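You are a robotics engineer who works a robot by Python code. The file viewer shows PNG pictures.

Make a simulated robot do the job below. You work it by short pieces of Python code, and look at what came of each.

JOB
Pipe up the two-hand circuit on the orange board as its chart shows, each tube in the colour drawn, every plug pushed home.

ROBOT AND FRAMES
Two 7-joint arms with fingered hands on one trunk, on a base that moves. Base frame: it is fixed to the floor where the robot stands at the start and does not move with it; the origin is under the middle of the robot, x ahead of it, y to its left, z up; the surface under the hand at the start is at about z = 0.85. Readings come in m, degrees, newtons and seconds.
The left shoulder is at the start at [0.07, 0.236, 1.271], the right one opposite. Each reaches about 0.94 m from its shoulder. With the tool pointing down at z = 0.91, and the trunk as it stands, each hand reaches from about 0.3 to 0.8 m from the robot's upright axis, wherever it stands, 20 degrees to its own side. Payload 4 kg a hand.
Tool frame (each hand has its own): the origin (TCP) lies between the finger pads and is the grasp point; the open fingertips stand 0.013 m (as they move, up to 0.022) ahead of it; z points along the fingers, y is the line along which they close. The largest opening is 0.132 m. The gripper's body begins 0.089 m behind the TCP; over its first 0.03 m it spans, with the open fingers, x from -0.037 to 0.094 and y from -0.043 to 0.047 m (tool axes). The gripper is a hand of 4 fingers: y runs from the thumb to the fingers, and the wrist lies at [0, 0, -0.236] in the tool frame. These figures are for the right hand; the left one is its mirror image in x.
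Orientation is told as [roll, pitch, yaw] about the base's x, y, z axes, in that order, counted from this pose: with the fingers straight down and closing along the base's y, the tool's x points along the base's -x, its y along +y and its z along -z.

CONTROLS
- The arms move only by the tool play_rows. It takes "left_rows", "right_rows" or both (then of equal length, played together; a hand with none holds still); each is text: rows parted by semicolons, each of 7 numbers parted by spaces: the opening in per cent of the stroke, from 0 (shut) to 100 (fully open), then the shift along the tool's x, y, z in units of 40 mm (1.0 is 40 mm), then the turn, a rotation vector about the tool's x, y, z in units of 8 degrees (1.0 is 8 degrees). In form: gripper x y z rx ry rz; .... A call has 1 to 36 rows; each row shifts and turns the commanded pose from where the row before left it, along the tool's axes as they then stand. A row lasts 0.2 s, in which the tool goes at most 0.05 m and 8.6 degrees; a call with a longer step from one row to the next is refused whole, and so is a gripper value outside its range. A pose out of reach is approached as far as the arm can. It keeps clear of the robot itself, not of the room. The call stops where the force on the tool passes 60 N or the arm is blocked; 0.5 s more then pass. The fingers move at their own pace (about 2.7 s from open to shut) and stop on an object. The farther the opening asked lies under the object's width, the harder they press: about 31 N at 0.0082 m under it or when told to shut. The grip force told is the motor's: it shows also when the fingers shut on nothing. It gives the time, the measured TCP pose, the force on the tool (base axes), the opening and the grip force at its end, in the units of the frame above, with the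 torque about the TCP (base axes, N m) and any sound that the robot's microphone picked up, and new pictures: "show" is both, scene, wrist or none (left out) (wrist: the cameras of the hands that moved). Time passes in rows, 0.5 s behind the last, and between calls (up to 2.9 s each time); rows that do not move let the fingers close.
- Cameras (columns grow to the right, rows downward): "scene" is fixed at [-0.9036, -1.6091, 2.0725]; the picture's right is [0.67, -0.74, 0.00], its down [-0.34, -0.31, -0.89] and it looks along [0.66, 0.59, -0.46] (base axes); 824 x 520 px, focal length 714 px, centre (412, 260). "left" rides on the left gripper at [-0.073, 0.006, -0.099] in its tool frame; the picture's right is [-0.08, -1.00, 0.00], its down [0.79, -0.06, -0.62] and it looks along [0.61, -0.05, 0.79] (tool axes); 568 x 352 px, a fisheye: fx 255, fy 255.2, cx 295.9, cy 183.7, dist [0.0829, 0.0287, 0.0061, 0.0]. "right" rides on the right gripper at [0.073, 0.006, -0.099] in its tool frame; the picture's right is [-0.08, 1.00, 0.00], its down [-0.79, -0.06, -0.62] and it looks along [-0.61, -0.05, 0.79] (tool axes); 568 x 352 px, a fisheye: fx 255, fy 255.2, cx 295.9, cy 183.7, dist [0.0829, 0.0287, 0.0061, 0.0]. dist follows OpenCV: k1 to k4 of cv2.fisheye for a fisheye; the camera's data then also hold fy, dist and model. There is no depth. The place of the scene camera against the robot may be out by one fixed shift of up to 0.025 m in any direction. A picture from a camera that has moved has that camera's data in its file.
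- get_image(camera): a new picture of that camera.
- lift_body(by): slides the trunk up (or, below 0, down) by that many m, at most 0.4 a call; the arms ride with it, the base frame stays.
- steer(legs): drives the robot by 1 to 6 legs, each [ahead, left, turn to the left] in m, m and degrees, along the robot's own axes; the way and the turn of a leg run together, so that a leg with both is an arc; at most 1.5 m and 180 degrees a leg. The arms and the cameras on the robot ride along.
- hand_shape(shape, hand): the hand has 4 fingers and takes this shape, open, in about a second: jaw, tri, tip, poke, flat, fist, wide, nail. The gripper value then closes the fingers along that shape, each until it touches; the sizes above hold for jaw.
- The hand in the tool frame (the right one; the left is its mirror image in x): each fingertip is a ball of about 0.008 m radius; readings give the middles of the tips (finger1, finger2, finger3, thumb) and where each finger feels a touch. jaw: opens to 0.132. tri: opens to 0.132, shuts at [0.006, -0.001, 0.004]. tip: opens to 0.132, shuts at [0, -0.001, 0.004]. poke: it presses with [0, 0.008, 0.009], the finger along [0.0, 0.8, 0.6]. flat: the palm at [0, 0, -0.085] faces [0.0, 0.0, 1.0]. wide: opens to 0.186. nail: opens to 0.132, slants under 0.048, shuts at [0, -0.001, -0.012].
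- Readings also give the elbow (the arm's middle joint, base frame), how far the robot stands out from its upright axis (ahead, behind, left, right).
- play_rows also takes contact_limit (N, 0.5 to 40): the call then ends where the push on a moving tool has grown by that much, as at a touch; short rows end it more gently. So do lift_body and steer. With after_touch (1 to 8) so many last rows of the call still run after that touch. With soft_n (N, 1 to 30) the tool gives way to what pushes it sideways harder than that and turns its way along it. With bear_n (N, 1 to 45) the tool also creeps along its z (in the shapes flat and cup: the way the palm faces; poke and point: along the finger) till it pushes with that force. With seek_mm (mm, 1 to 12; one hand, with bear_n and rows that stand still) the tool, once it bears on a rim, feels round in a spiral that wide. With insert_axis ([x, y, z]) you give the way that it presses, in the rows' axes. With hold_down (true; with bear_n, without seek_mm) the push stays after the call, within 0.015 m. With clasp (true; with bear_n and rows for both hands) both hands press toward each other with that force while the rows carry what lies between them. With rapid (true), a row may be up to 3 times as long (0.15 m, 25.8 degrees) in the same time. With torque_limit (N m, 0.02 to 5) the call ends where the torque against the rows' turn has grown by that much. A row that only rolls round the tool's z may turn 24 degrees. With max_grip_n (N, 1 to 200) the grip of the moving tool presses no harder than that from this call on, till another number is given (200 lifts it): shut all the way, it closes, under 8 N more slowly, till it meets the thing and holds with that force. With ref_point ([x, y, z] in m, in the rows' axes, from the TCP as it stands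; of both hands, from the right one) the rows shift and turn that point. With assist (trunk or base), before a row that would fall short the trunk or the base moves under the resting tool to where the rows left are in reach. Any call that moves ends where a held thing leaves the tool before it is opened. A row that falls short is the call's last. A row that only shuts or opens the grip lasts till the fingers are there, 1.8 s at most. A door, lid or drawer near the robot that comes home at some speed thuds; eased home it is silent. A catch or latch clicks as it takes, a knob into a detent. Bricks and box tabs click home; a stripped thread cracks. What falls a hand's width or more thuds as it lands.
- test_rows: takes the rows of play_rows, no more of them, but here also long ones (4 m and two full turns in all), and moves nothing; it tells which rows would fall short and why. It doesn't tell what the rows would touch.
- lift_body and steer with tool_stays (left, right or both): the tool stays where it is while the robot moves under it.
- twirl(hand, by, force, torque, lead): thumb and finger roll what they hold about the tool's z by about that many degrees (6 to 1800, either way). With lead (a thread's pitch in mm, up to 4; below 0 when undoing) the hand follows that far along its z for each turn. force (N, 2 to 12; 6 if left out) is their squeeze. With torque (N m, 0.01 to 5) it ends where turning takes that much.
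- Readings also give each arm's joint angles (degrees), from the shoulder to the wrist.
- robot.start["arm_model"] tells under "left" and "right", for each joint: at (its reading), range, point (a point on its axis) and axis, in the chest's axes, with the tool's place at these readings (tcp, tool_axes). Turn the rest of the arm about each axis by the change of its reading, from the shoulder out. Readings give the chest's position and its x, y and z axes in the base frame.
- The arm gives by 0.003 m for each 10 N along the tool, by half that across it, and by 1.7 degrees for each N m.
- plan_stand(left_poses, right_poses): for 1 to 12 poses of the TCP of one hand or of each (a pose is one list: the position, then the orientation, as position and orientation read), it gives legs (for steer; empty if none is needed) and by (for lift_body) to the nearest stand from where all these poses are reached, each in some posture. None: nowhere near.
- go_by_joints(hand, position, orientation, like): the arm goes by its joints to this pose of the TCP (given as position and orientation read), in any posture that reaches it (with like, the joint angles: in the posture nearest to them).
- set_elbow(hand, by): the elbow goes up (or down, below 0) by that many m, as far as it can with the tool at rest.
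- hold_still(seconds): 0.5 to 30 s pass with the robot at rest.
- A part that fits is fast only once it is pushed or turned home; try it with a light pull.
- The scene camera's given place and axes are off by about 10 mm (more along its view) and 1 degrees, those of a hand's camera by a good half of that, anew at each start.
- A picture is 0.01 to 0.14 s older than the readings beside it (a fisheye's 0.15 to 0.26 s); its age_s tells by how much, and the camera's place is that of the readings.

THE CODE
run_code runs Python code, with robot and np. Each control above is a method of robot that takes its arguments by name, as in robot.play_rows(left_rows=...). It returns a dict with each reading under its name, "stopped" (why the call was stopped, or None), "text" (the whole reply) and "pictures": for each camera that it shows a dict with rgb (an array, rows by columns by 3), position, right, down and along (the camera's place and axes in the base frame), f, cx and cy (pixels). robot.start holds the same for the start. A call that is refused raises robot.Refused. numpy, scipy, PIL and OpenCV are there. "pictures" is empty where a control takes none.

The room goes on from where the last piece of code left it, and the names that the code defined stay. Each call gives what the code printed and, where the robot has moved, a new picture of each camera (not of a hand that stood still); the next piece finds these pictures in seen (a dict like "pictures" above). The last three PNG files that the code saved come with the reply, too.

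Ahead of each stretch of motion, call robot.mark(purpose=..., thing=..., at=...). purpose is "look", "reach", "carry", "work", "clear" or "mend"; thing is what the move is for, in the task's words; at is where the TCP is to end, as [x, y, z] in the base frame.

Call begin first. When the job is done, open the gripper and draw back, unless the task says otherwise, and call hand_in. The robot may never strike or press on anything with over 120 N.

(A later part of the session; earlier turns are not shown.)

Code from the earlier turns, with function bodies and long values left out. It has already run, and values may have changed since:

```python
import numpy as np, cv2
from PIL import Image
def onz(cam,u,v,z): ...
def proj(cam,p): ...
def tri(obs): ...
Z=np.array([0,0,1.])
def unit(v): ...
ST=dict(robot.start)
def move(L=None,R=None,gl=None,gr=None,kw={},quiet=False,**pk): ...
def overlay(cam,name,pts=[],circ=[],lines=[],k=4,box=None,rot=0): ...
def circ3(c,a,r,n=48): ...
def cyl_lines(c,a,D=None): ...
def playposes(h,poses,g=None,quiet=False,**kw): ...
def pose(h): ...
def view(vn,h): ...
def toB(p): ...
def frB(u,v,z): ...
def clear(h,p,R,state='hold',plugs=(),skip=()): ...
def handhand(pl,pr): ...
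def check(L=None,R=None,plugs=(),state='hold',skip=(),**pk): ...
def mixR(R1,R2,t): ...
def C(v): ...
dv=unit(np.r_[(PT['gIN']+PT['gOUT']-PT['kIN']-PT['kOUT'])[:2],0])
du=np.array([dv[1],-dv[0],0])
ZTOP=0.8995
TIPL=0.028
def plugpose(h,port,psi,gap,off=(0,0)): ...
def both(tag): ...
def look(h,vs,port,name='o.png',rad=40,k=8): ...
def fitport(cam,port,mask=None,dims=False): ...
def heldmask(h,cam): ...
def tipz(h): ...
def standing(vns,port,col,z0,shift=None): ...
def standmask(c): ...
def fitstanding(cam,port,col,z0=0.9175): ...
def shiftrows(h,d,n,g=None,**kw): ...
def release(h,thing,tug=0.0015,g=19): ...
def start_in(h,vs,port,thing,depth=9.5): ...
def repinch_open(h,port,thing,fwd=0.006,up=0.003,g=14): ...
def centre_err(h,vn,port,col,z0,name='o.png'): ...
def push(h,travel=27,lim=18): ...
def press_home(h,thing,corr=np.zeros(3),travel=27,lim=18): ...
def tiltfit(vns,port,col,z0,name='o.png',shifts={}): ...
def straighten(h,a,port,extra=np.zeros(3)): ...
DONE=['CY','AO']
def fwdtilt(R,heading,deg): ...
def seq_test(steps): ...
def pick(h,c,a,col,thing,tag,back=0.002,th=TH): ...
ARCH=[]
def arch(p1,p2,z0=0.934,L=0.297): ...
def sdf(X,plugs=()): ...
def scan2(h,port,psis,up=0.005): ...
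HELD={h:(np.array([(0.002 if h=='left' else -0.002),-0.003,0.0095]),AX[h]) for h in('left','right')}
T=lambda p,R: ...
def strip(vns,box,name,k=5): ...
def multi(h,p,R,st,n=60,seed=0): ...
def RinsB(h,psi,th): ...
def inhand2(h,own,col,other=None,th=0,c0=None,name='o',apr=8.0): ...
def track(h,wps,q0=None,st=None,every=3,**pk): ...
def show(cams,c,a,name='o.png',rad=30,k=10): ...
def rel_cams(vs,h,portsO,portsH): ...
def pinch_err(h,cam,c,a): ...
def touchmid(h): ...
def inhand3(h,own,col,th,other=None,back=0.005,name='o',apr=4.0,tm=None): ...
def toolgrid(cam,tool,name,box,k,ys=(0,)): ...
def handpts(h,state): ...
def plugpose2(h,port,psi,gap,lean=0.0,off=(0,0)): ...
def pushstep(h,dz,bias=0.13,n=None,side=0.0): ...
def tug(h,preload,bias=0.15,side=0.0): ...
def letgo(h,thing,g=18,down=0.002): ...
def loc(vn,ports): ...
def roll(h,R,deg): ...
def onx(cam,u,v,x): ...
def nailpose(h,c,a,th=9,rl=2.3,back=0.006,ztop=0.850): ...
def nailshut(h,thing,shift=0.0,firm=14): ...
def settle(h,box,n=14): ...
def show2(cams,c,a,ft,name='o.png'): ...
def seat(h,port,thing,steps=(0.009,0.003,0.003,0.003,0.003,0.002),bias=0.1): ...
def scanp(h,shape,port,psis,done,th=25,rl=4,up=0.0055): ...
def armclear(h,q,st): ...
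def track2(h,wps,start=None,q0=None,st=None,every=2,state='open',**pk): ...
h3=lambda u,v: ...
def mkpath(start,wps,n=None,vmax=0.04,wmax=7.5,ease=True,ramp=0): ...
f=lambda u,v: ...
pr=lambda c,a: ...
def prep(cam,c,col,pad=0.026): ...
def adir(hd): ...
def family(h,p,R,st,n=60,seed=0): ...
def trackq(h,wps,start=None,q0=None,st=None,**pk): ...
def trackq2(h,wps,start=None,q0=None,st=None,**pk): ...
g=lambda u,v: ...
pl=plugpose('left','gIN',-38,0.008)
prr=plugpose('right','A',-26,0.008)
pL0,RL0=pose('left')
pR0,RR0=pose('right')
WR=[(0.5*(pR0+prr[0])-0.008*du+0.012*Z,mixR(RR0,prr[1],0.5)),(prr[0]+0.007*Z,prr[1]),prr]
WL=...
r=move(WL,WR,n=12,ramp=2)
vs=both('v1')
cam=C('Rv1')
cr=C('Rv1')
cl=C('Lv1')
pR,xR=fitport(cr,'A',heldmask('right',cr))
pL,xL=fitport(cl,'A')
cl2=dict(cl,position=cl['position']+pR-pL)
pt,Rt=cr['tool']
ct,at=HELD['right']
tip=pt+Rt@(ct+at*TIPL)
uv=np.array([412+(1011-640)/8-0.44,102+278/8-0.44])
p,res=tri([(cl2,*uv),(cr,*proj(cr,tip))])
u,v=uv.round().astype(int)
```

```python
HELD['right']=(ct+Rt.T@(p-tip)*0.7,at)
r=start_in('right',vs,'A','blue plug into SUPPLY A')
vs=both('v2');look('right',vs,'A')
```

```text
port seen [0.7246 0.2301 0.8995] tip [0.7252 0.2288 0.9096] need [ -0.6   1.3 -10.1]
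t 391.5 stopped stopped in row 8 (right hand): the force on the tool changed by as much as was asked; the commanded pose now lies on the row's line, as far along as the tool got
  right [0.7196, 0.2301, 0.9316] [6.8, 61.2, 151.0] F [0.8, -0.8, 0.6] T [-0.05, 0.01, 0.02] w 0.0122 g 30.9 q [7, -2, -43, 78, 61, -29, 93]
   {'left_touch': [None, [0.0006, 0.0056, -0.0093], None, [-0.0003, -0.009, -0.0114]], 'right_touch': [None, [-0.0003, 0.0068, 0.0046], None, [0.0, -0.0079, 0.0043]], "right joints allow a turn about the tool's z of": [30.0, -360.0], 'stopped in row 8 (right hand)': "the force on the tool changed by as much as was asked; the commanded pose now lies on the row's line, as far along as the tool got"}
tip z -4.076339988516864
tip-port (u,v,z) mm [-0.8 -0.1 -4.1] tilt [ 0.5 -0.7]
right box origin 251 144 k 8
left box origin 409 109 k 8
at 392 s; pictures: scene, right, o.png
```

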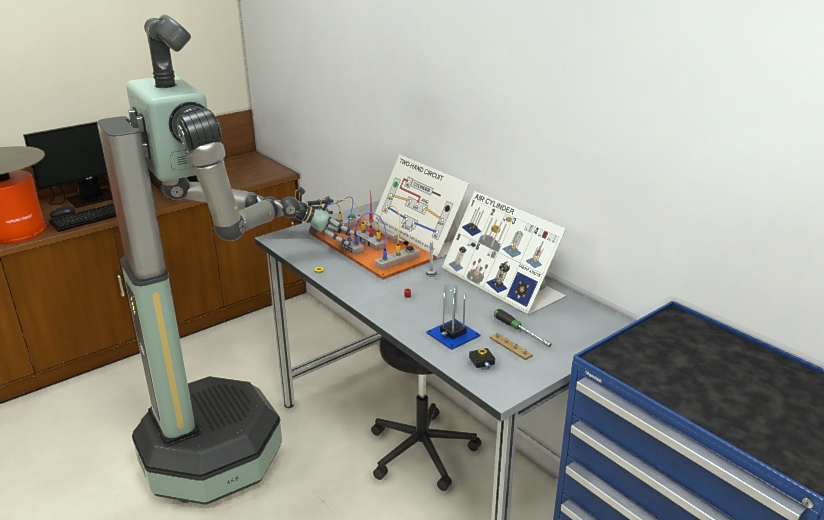

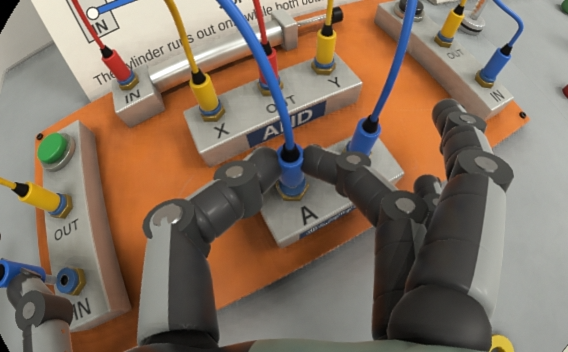

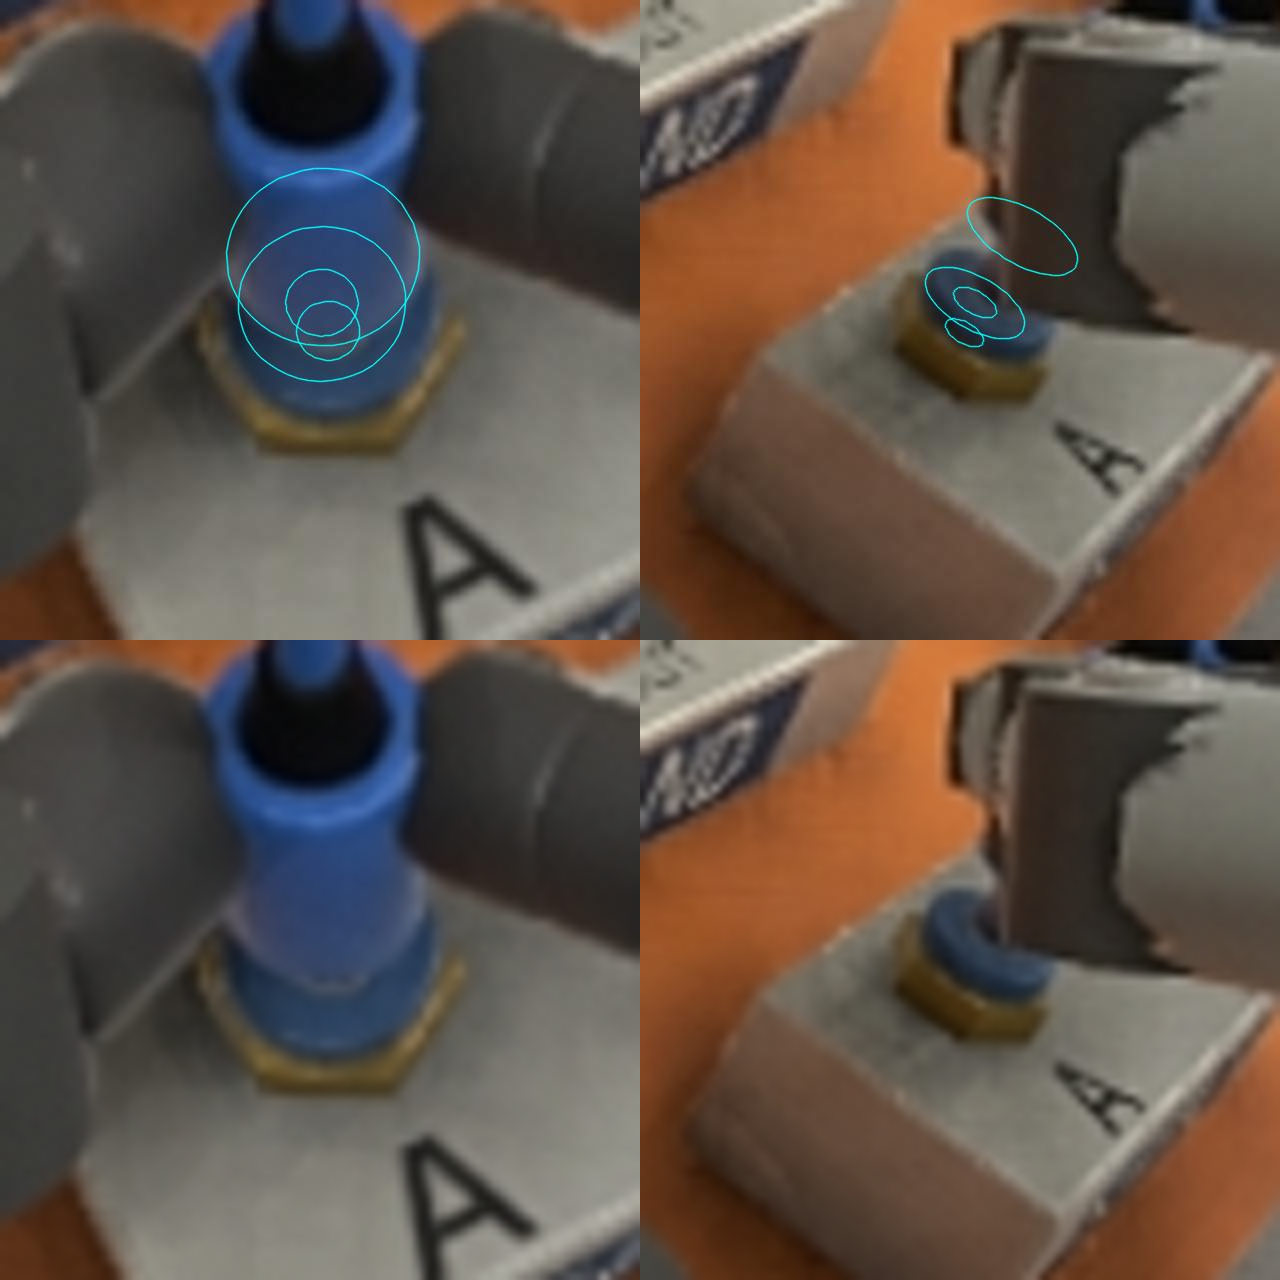

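```python
snap,pre=seat('right','A','blue plug into SUPPLY A',steps=(0.009,0.003,0.003,0.003,0.003,0.003,0.002))
```

```text
t 392.5 z 0.9264 tipz -9.3 F fw/side/up [-0.3  1.8  8.8] g 31.2 w 0.0125 [None, [0.0003, 0.0074, 0.0034], None, [0.002, -0.0072, 0.0041]]  
t 393.0 z 0.9255 tipz -10.1 F fw/side/up [ 1.   3.4 11.2] g 31.1 w 0.0126 [None, [-0.0003, 0.0066, 0.0034], None, [0.0007, -0.0063, 0.0029]]  
t 393.7 z 0.9224 tipz -13.3 F fw/side/up [0.7 2.5 9.1] g 31.6 w 0.0126 [None, [-0.0004, 0.0069, 0.0033], None, [0.0006, -0.007, 0.0032]] snap 
t 394.1 z 0.9209 tipz -14.7 F fw/side/up [ 2.3  2.4 14. ] g 31.0 w 0.0126 [None, [0.0003, 0.0071, 0.0044], None, [0.0012, -0.0078, 0.0023]]  
t 394.6 z 0.9205 tipz -15.1 F fw/side/up [ 1.7  3.9 19. ] g 31.4 w 0.0126 [None, [-0.0004, 0.0073, 0.0033], None, [0.0012, -0.007, 0.0031]]  
snap True preload 10.0
at 395 s; pictures: scene, right
```

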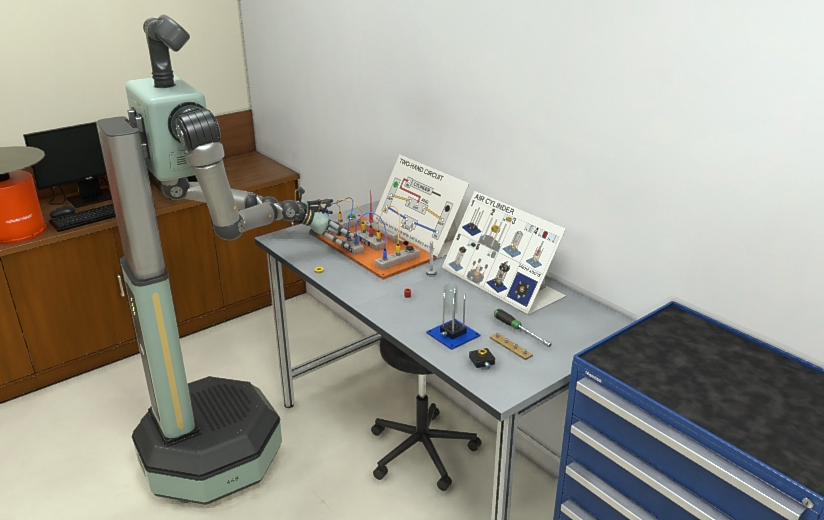

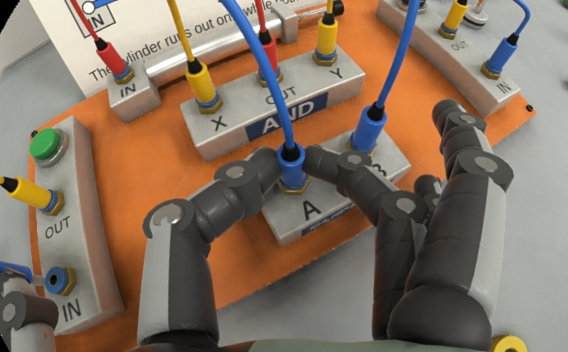

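```python
tug('right',0.0105,side=0.001)
p0,R0_=pose('right');fw=unit(np.r_[R0_[:2,2],0])
Rw=RinsB('right',-6,33)
WW=[(p0-0.03*R0_[:,2],R0_),(p0-0.085*fw+0.065*Z-0.02*dv,mixR(R0_,Rw,0.8)),(p0-0.11*fw+0.09*Z-0.04*dv,Rw)]
check(R=WW,plugs=DONE+['A'],state='open');q=track2('right',WW)
```

```text
t 395.4 z 0.9219 tipz -13.8 F fw/side/up [1.7 1.  1.9] g 30.4 w 0.0125 [None, [-0.0002, 0.0069, 0.0045], None, [0.0009, -0.0057, 0.002]]  
t 396.0 z 0.9221 tipz -13.6 F fw/side/up [ 1.1 -0.7 -0.3] g 31.0 w 0.0125 [None, [0.0012, 0.0071, 0.004], None, [-0.0001, -0.0074, 0.0032]]  
t 396.4 z 0.9224 tipz -13.3 F fw/side/up [ 0.6 -1.7 -4.5] g 30.9 w 0.0125 [None, [0.001, 0.0072, 0.0037], None, [0.0, -0.0071, 0.0046]]  
0 d 0.152 el [74, 84] (46, 'th', 'th') [(10.0, 'PA', 'mid')]
1 d 0.152 el [74, 84] (47, 'th', 'th') [(37.5, 'PA', 'mid')]
2 d 0.162 el [74, 83] (65, 'th', 'th') [(65.7, 'PA', 'mid')]
3 d 0.183 el [74, 82] (98, 'th', 'th') [(92.1, 'blu2', 'sp+1')]
4 d 0.200 el [74, 82] (118, 'th', 'th') [(101.7, 'blu2', 'sp+1')]
every row is in reach
   0 [5, -2, -44, 80, 63, -29, 92] 0.0 (144, 'table') (26.1, 'A', 'mid')
   2 [-2, 9, -47, 103, 58, -38, 86] 0.0 (197, 'table') (77.1, 'blu2', 'mid')
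   4 [-7, 19, -46, 119, 51, -45, 86] 0.0 (247, 'table') (101.7, 'blu2', 'sp+1')
at 396 s; pictures: scene
```

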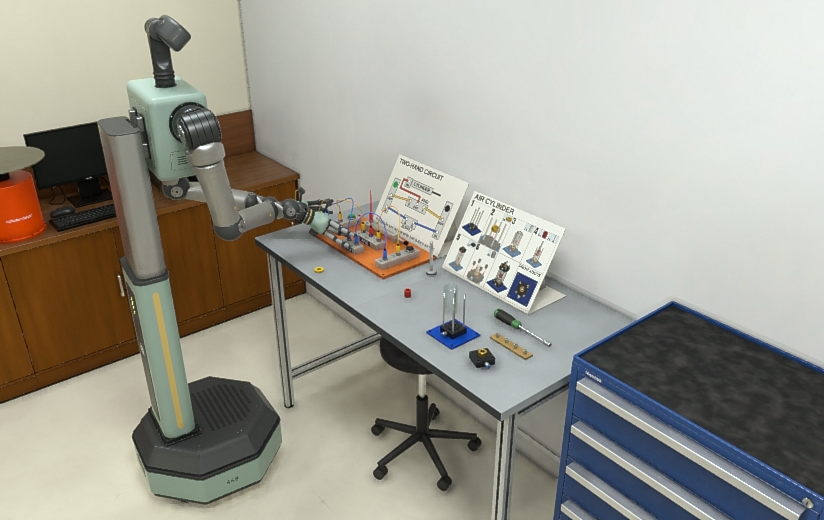

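```python
view('Rv3','right')
letgo('right','blue plug at SUPPLY A',g=17);DONE.append('A')
p0,R0_=pose('right');fw=unit(np.r_[R0_[:2,2],0])
WW=[(p0-0.03*R0_[:,2],R0_),(p0-0.085*fw+0.065*Z-0.02*dv,mixR(R0_,Rw,0.8)),(p0-0.11*fw+0.09*Z-0.04*dv,Rw)]
robot.mark(purpose='clear',thing='blue plug at SUPPLY A',at=WW[-1][0].tolist())
r=move(R=WW)
vs=both('v4')
hl=inhand3('left','Lv4','blue',9.5,back=0.0025,name='i');HELD['left']=hl
cam=C('Lv4');print(fitport(cam,'gIN',heldmask('left',cam)))
look('left',{'left':'Lv4','right':'Rv3'},'gIN')
```

```text
let go [-0.2, 0.6, 0.9] 0.0221 None
t 399.7 stopped None
  right [0.6227, 0.2553, 1.0113] [-0.3, 57.2, 164.9] F [-0.3, 0.1, 0.8] T [0.02, 0.01, -0.02] w 0.0231 g 0.0 q [-8, 19, -45, 119, 50, -44, 87]
   {'left_touch': [None, [-0.0001, 0.0045, -0.01], None, [0.0, -0.0087, -0.0104]], "right joints allow a turn about the tool's z of": [100.0, -290.0]}
   err right [-3.6  0.4 -0.5] mm 0.3 deg
left c [ 2.2 -2.3 -9.7] below pinch 2.3 pitch 10.1 side 1.6 tip [29.7 -1.5 -4.8]
(array([0.76  , 0.3894, 0.8995]), array([-0.7013, -2.2875]))
tip-port (u,v,z) mm [ 0.5 -0.1  5.7] tilt [1.4 1.1]
left box origin 269 185 k 8
right box origin 11 239 k 8
at 400 s; pictures: scene, right, i.png, o.png
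```

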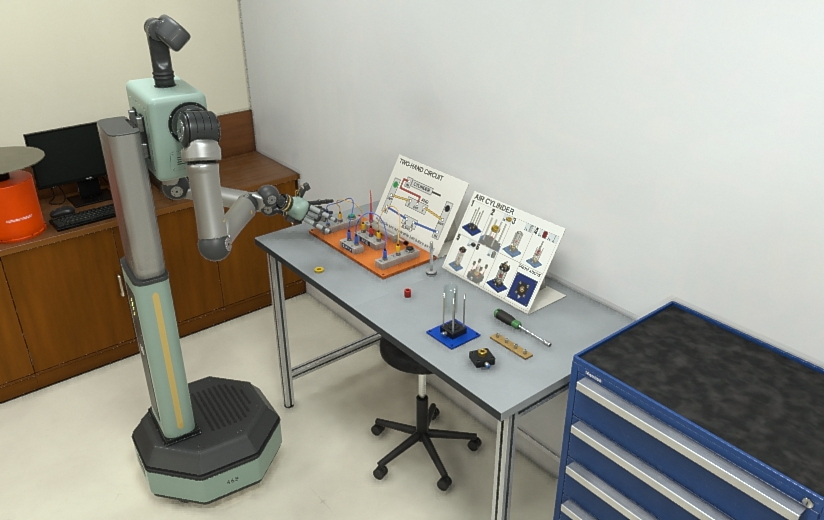

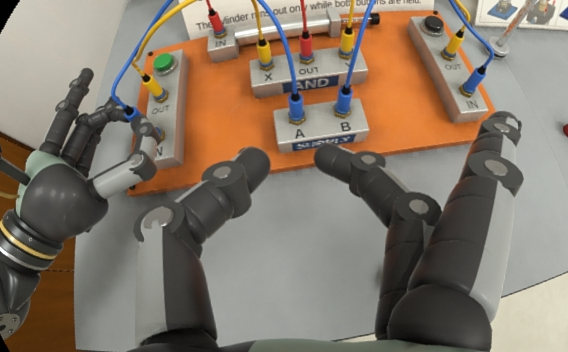

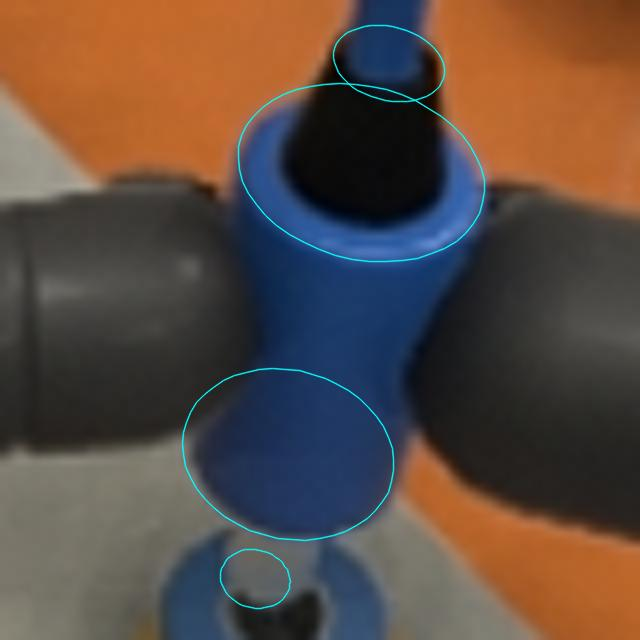

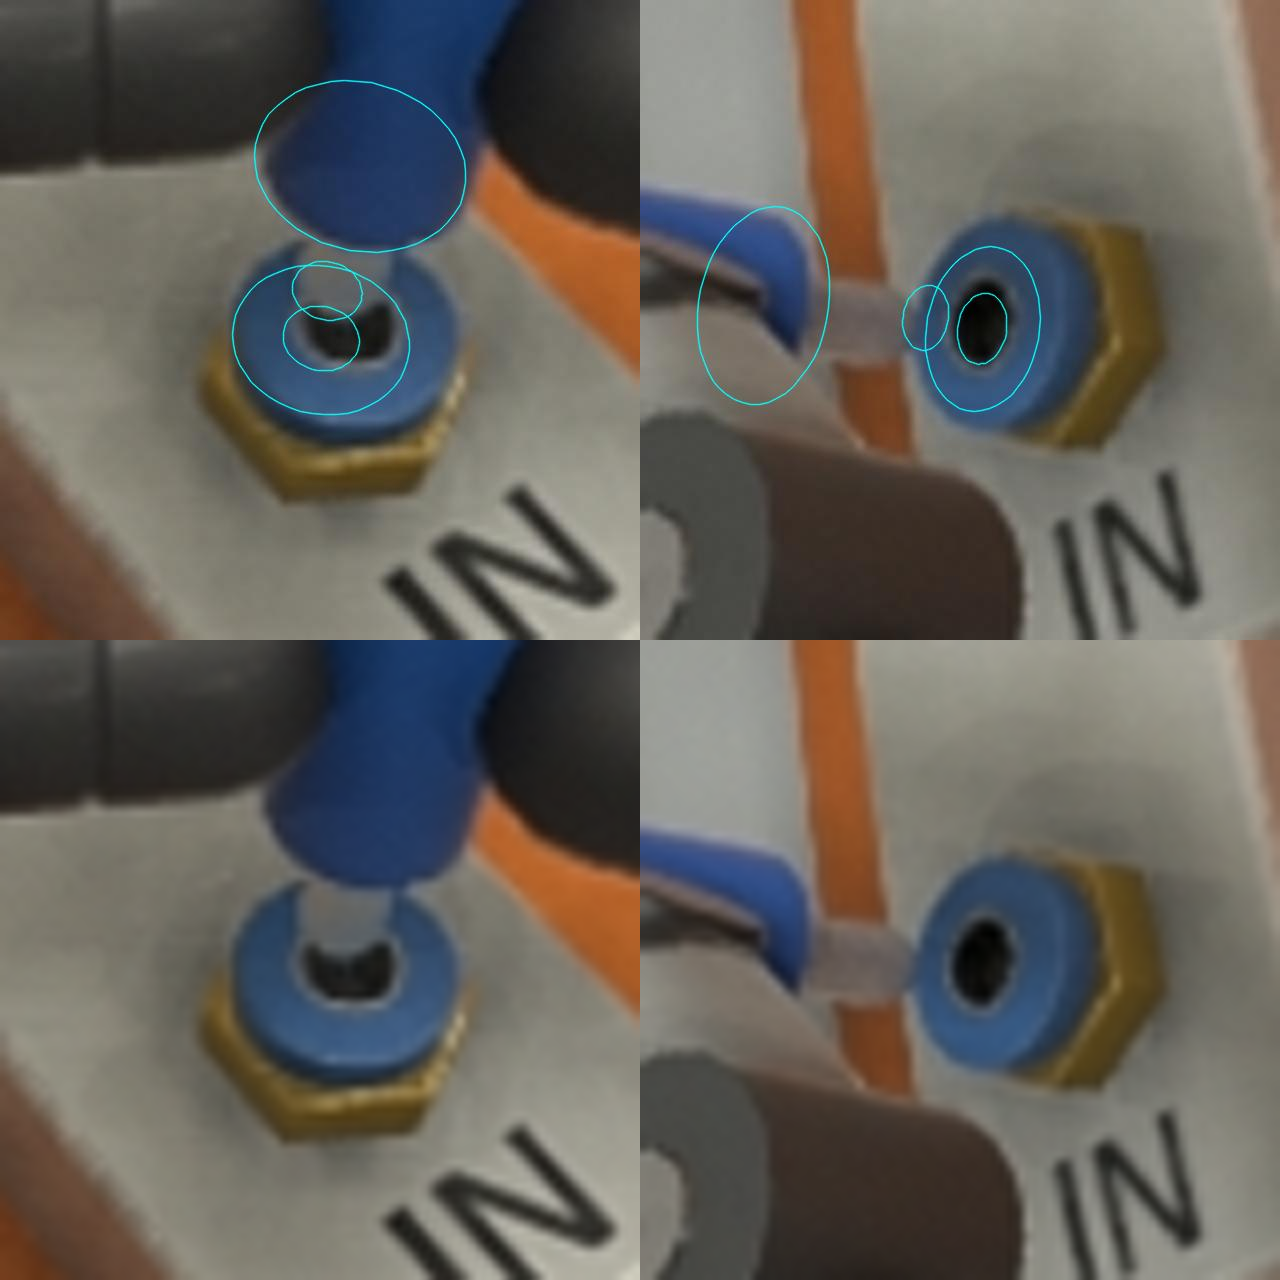

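```python
cl=C('Lv4');cr=C('Rv3');pL,xL=fitport(cl,'gIN',heldmask('left',cl));pR,xR=fitport(cr,'gIN');print(xL,xR)
pLb=onz(cl,269+348/8-0.44,185+327/8-0.44,ZTOP);pRb=onz(cr,11+(982-640)/8-0.44,239+323/8-0.44,ZTOP);print((pLb-pL)*1000,(pRb-pR)*1000)
cr2=dict(cr,position=cr['position']+pL-pR)
pt,Rt=cl['tool'];ct,at=HELD['left'];tip=pt+Rt@(ct+at*TIPL)
p,res=tri([(cl,269+342/8-0.44,185+288/8-0.44),(cr2,11+(898-640)/8-0.44,239+328/8-0.44)]);print(p,res,'diff tool',Rt.T@(p-tip)*1000,'tip-port',(p-pL)*1000)
tt=Rt.T@(p-pt);top=ct-at*0.013;at2=unit(tt-top);ct2=tt-at2*TIPL;print(ct2*1000,np.degrees(np.arcsin(at2[[2,1]])),np.linalg.norm(tt-top))
show([cl,cr2],pt+Rt@ct2,Rt@at2,'o.png',rad=45,k=7)
```

```text
[-0.7013 -2.2875] [ 0.1754 -0.4768]
[-0.0506  0.1411  0.    ] [0.1781 0.2763 0.    ]
[0.7601 0.3914 0.9064] [[-0.1, -0.1], [0.0, 0.1]] diff tool [-1.1049 -0.8768 -0.7863] tip-port [0.1002 1.9568 6.8929]
[  0.9767  -2.5816 -10.0505] [9.2175 0.3879] 0.0397638942916267
at 400 s; pictures: o.png
```

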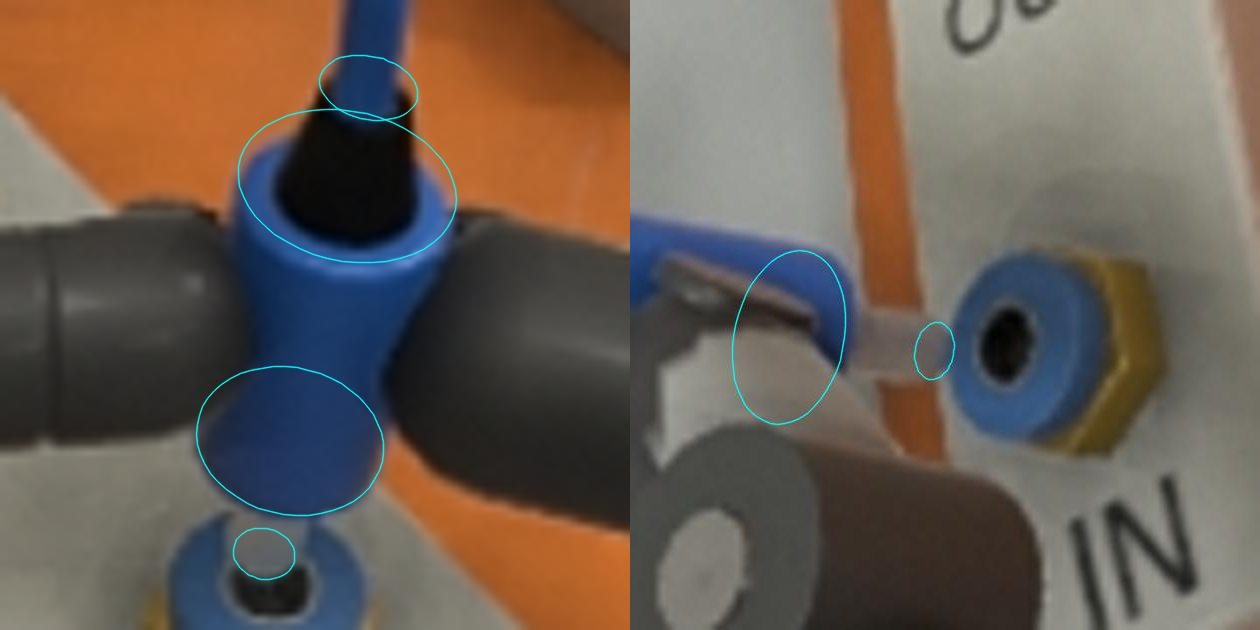

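```python
HELD['left']=(ct2,at2)
r=start_in('left',vs,'gIN','blue plug into green IN')
vs=both('v5');look('left',vs,'gIN')
```

```text
port seen [0.76   0.3894 0.8995] tip [0.7601 0.3914 0.9064] need [-0.1 -1.9 -6.9]
t 401.7 stopped stopped in row 8 (left hand): the force on the tool changed by as much as was asked; the commanded pose now lies on the row's line, as far along as the tool got
  left [0.7682, 0.3841, 0.9231] [0.4, -80.2, -47.4] F [1.0, -0.3, -0.5] T [-0.01, 0.01, -0.01] w 0.0077 g 13.9 q [-1, 5, -13, 75, -19, 7, 89]
   {'left_touch': [None, [-0.0003, 0.0048, -0.0092], None, [0.0003, -0.0089, -0.0104]], "left joints allow a turn about the tool's z of": [340.0, -80.0], 'stopped in row 8 (left hand)': "the force on the tool changed by as much as was asked; the commanded pose now lies on the row's line, as far along as the tool got"}
tip z -3.6525014604891215
tip-port (u,v,z) mm [-0.7 -2.1 -2.2] tilt [-0.1  0.6]
left box origin 270 181 k 8
right box origin 114 95 k 8
at 402 s; pictures: scene, left, o.png
```

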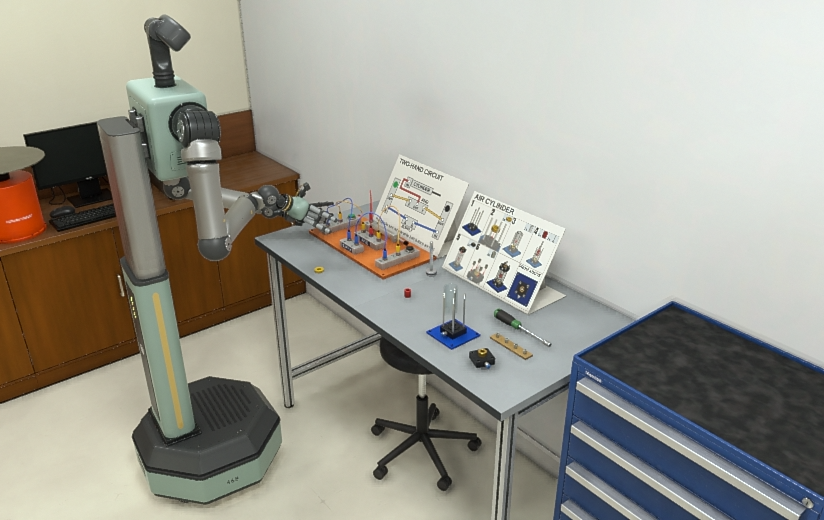

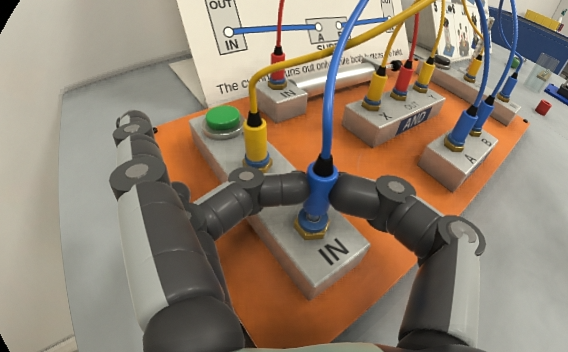

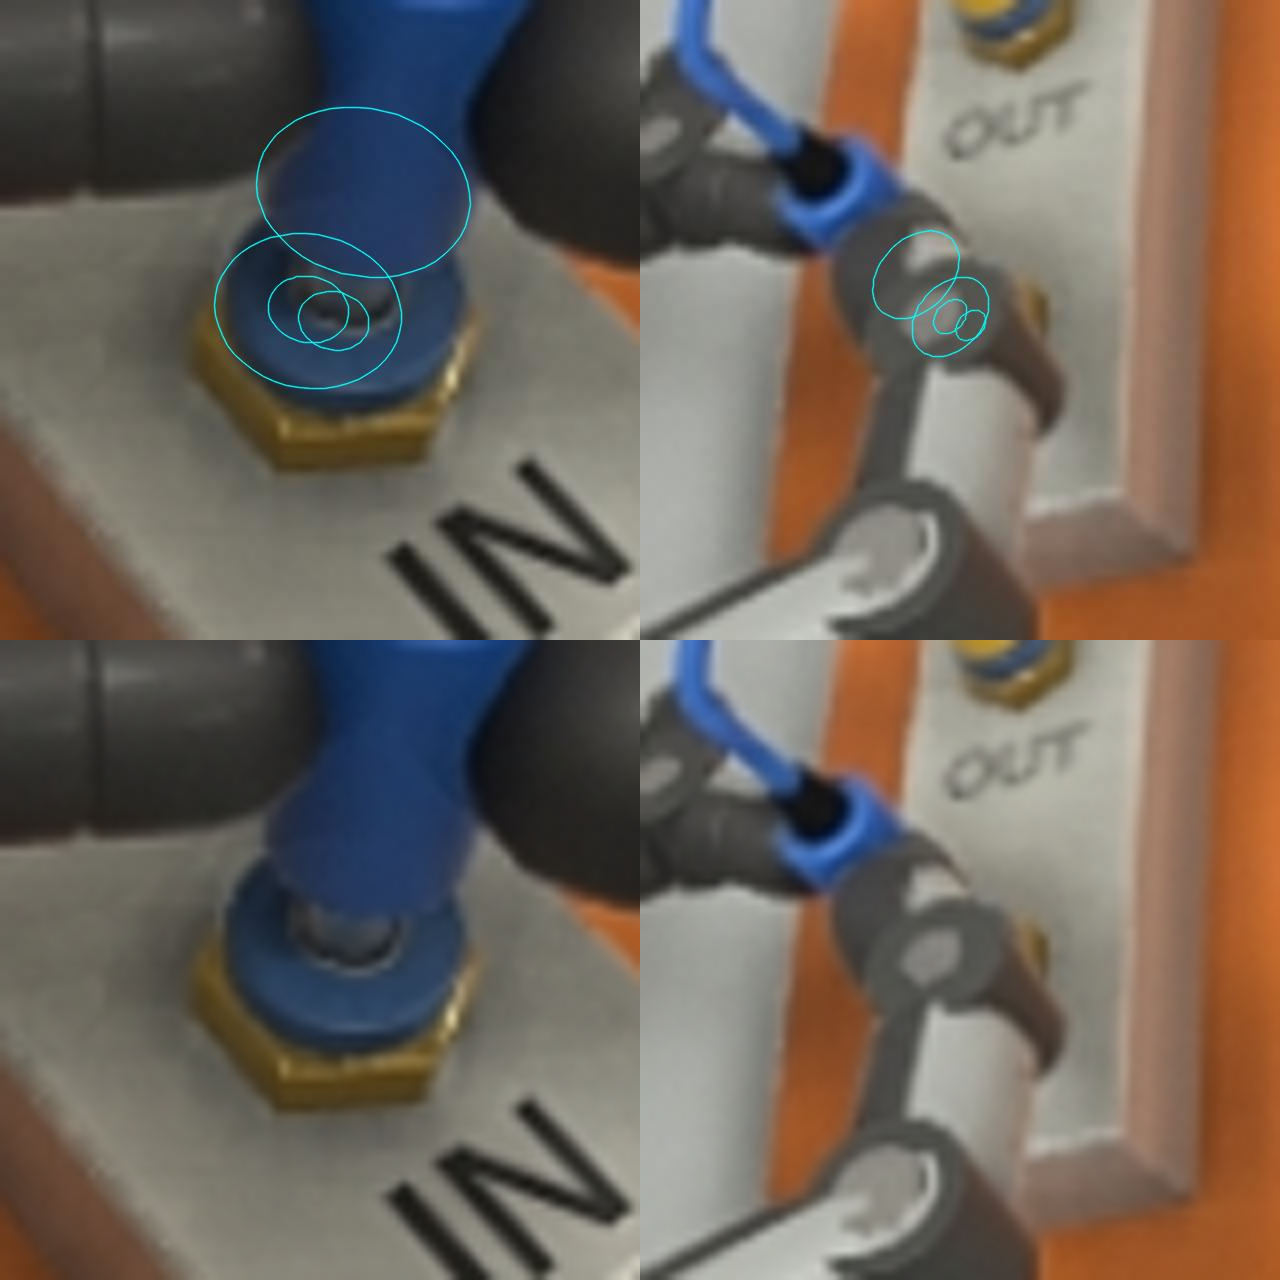

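```python
p0,_=pose('left');robot.mark(purpose='work',thing='blue plug into green IN',at=(p0-0.012*Z).tolist())
snap=False;after=0;cmd=0;z0=tipz('left')
for dz in (0.007,0.003,0.003,0.003,0.003,0.003,0.002):
    r=pushstep('left',dz,bias=0.0);cmd+=dz
    if snap: after+=1
    if 'snap' in (r.get('heard') or ''): snap=True
    t=r.get('left_touch');F=ST['left_force'][2]
    if r['stopped'] or F>18 or (after>=1 and F>15.5) or ST['left_finger_force']<10 or not(t[1] and t[3]) or t[1][2]>-0.006: break
print(snap,cmd-(z0-tipz('left'))/1000)
```

```text
t 402.5 z 0.9195 tipz -7.3 F fw/side/up [ 0.3 -0.5  7.2] g 13.6 w 0.0077 [None, [-0.0002, 0.0054, -0.0097], None, [0.0, -0.0097, -0.0093]]  
t 403.0 z 0.9176 tipz -9.3 F fw/side/up [-1.6 -0.7 11.5] g 14.2 w 0.0078 [None, [0.0003, 0.0054, -0.0099], None, [0.0, -0.009, -0.0112]]  
t 403.3 z 0.9171 tipz -9.8 F fw/side/up [-2.2 -0.2 13.5] g 14.0 w 0.0078 [None, [0.0, 0.0038, -0.0095], None, [0.0003, -0.0092, -0.0098]]  
t 403.9 z 0.9143 tipz -12.6 F fw/side/up [-3.5  0.5 11.8] g 13.8 w 0.0079 [None, [0.0, 0.0051, -0.0103], None, [-0.0008, -0.0082, -0.0106]] snap 
t 404.3 z 0.914 tipz -12.9 F fw/side/up [-3.5  0.9 16.3] g 14.1 w 0.0079 [None, [-0.0001, 0.0043, -0.0102], None, [-0.0006, -0.009, -0.0108]]  
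True 0.00831797507764141
at 404 s; pictures: scene, left
```

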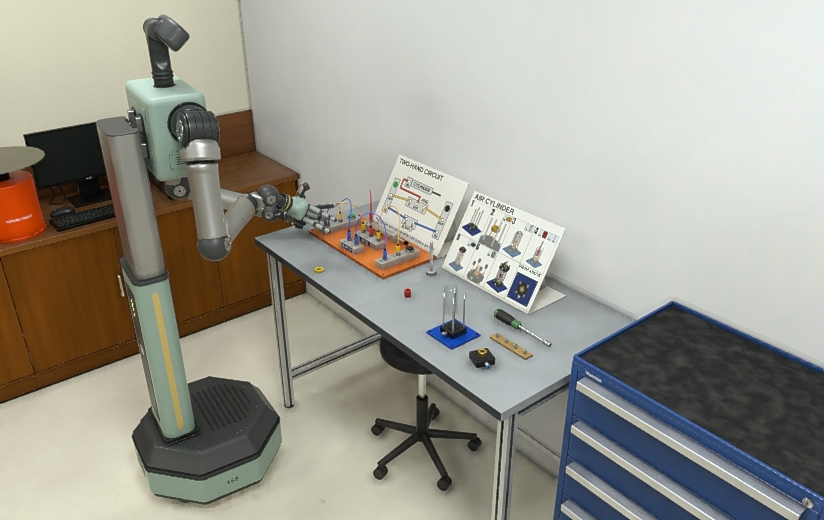

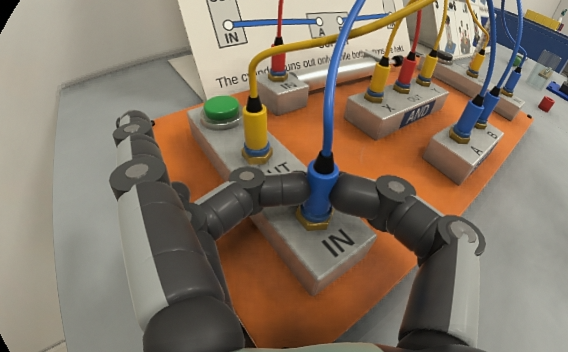

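```python
r=pushstep('left',0.0018,bias=0.0)
tug('left',0.0105,bias=0.0)
view('Lv6','left');cm=C('Lv6');Image.fromarray(cv2.resize(cm['rgb'][90:250,210:410],None,fx=5,fy=5,interpolation=cv2.INTER_CUBIC)).save('o.png')
```

```text
t 404.8 z 0.9128 tipz -14.1 F fw/side/up [-4.2  0.4 17.4] g 14.1 w 0.0077 [None, [0.0002, 0.0039, -0.0091], None, [-0.0005, -0.0086, -0.0108]]  
t 405.8 z 0.9132 tipz -13.6 F fw/side/up [-4.8 -0.6  4.4] g 13.8 w 0.0072 [None, [0.001, 0.0059, -0.0087], None, [-0.0001, -0.009, -0.011]]  
t 406.1 z 0.9133 tipz -13.5 F fw/side/up [-5.2 -0.1  1.3] g 14.5 w 0.0072 [None, [0.0012, 0.005, -0.0095], None, [0.0004, -0.009, -0.0105]]  
t 406.6 z 0.9136 tipz -13.1 F fw/side/up [-4.   0.6 -4. ] g 13.7 w 0.0067 [None, [0.0005, 0.0049, -0.0092], None, [0.0001, -0.0087, -0.0101]]
at 407 s; pictures: scene, o.png
```

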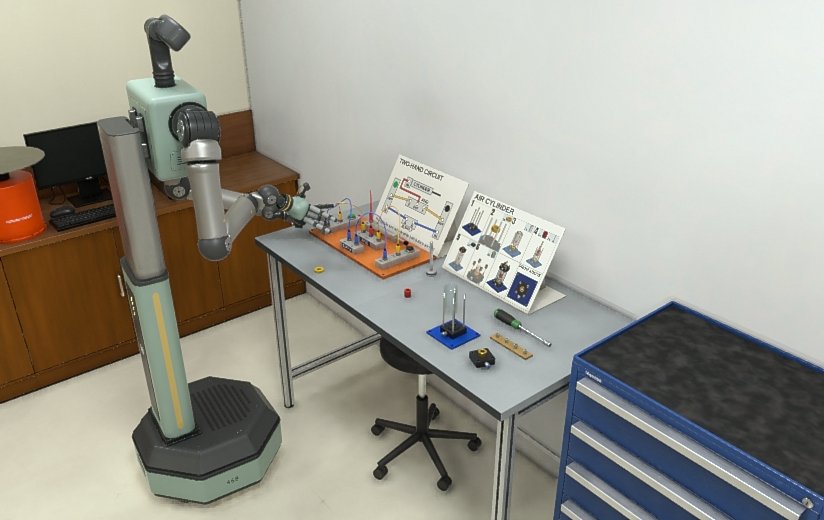

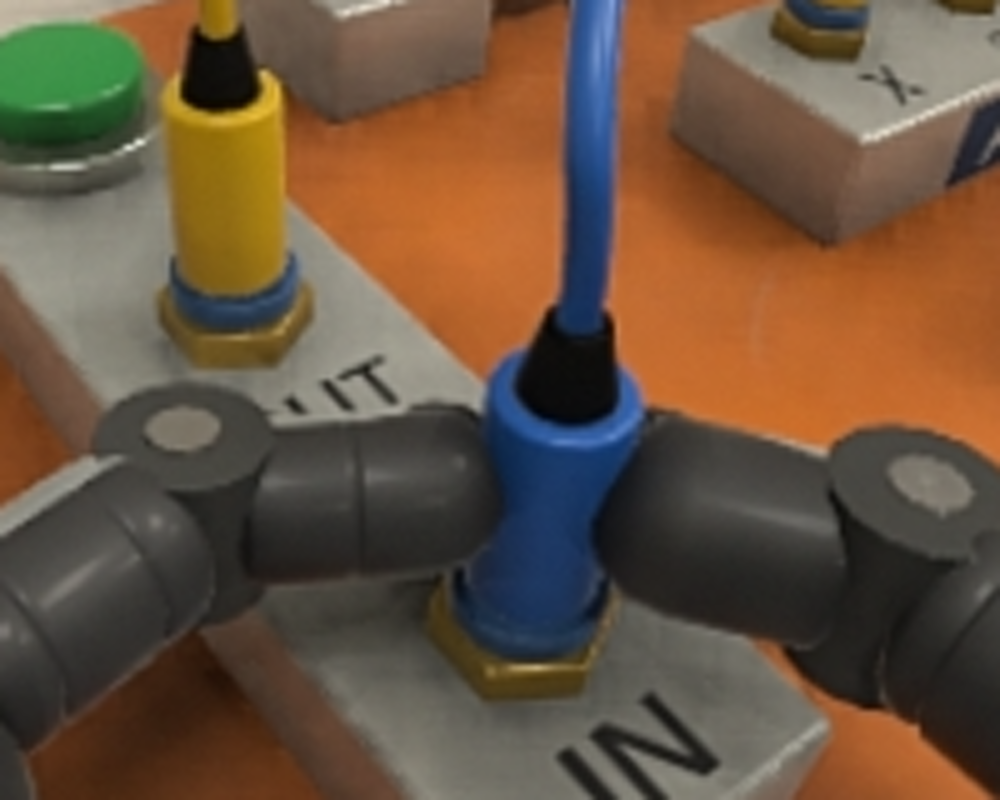

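```python
p0,R0_=pose('left');fw=unit(np.r_[R0_[:2,2],0]);q_=(p0-0.002*Z-0.001*fw,R0_)
robot.mark(purpose='clear',thing='blue plug at green IN',at=(p0-0.13*fw+0.1*Z).tolist())
r=playposes('left',[q_]*3,g=[0,18,18],quiet=True);print(ST['left_force'],ST['left_width'],r.get('left_touch'))
DONE.append('gIN');ARCH.append(('blu1',arch('gIN','A')))
p0,R0_=pose('left');Rw=RinsB('left',-28,25)
WL=[(p0-0.04*fw+0.006*Z,R0_),(p0-0.10*fw+0.06*Z,mixR(R0_,Rw,0.6)),(frB(-0.215,0.29,1.03),Rw)]
pr0,Rr0=pose('right');WR=[(frB(-0.25,0.03,1.04),Rr0)]
check(WL,WR,plugs=DONE,state='open');q=track2('left',WL);q=track2('right',WR)
```

```text
[0.4, -0.4, -0.4] 0.0251 None
0 d 0.210 el [74, 82] (133, 'th', 'th') [(10.7, 'PgIN', 'mid'), (95.7, 'blu1', 'th')]
1 d 0.217 el [76, 82] (136, 'th', 'th') [(40.2, 'PgIN', 'mid'), (105.9, 'blu1', 'th')]
2 d 0.220 el [80, 82] (129, 'th', 'th') [(71.6, 'PgIN', 'mid'), (116.1, 'blu1', 'th')]
3 d 0.226 el [84, 82] (127, 'th', 'th') [(99.4, 'blu1', 'th'), (126.5, 'blu1', 'th')]
4 d 0.236 el [86, 82] (133, 'th', 'th') [(125.0, 'table', 'sp-1'), (137.0, 'blu1', 'th')]
5 d 0.248 el [88, 82] (144, 'th', 'th') [(147.9, 'table', 'sp-1'), (147.5, 'blu1', 'th')]
6 d 0.256 el [90, 82] (150, 'th', 'th') [(159.2, 'table', 'sp-1'), (152.8, 'blu1', 'th')]
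every row is in reach
   0 [-3, 6, -13, 76, -19, 9, 89] 0.0 (55, 'table') (10.7, 'PgIN', 'mid')
   2 [-15, 9, -11, 98, -16, -6, 93] 0.0 (115, 'table') (71.6, 'PgIN', 'mid')
   4 [-25, 11, -9, 117, -13, -20, 96] 0.0 (192, 'table') (125.0, 'table', 'sp-1')
   6 [-33, 14, -8, 128, -11, -27, 98] 0.0 (244, 'table') (159.2, 'table', 'sp-1')
   0 [-10, 20, -46, 122, 52, -44, 85] 0.0 (256, 'table') (105.9, 'blu1', 'th')
   2 [-16, 21, -48, 130, 59, -42, 77] 0.0 (292, 'table') (152.8, 'blu1', 'th')
at 409 s; pictures: scene, left
```

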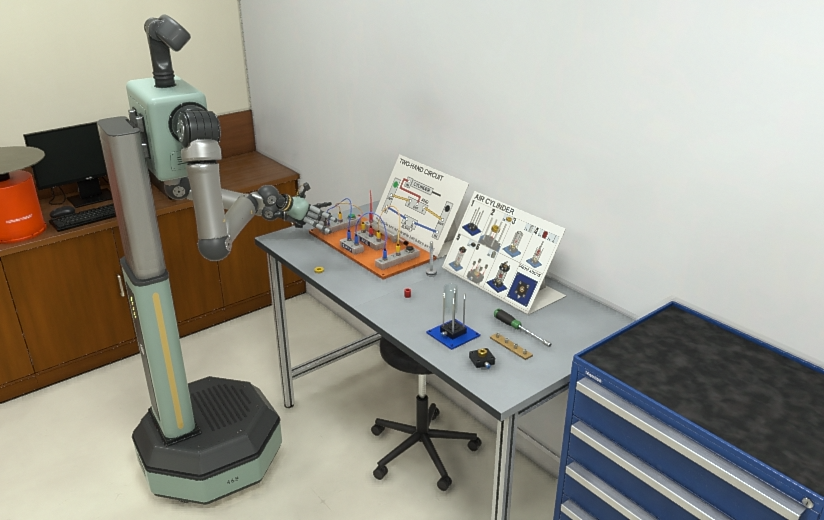

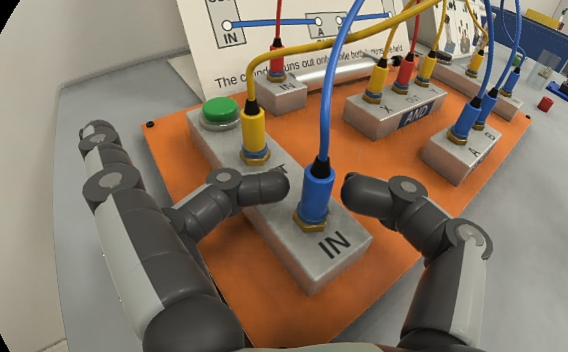

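```python
robot.mark(purpose='clear',thing='finished circuit',at=WL[-1][0].tolist())
r=move(WL,WR,gl=[18,18,18]+[100]*7,gr=100,n=10)
print([l for l in r['text'].split('\n') if 'lean' in l], r.get('heard'))
vs=both('z1')
Image.fromarray(cv2.resize(C('Lz1')['rgb'],None,fx=2.8,fy=2.8,interpolation=cv2.INTER_CUBIC)).save('a.png')
Image.fromarray(cv2.resize(C('Rz1')['rgb'],None,fx=2.8,fy=2.8,interpolation=cv2.INTER_CUBIC)).save('b.png')
sc=view('Sz','scene');Image.fromarray(cv2.resize(sc['rgb'][140:390,240:600],None,fx=4,fy=4,interpolation=cv2.INTER_CUBIC)).save('c.png')
```

```text
t 411.2 stopped None
  left [0.6345, 0.511, 1.0295] [0.1, -64.9, -36.9] F [0.6, 0.4, 0.0] T [-0.01, 0.01, 0.03] w 0.1286 g 0.1 q [-34, 10, -6, 128, -14, -27, 96]
  right [0.5612, 0.263, 1.0413] [-0.4, 57.3, 164.9] F [0.6, 0.3, 0.2] T [0.0, 0.04, -0.03] w 0.1321 g 0.0 q [-17, 20, -48, 130, 60, -41, 75]
   {"left joints allow a turn about the tool's z of": [280.0, -80.0], "right joints allow a turn about the tool's z of": [100.0, -250.0]}
   err left [-2.9  0.2 -0.5] mm 0.3 deg
   err right [-0.7  3.4  1.3] mm 0.1 deg
[] None
at 411 s; pictures: scene, right, left, a.png, b.png, c.png
```

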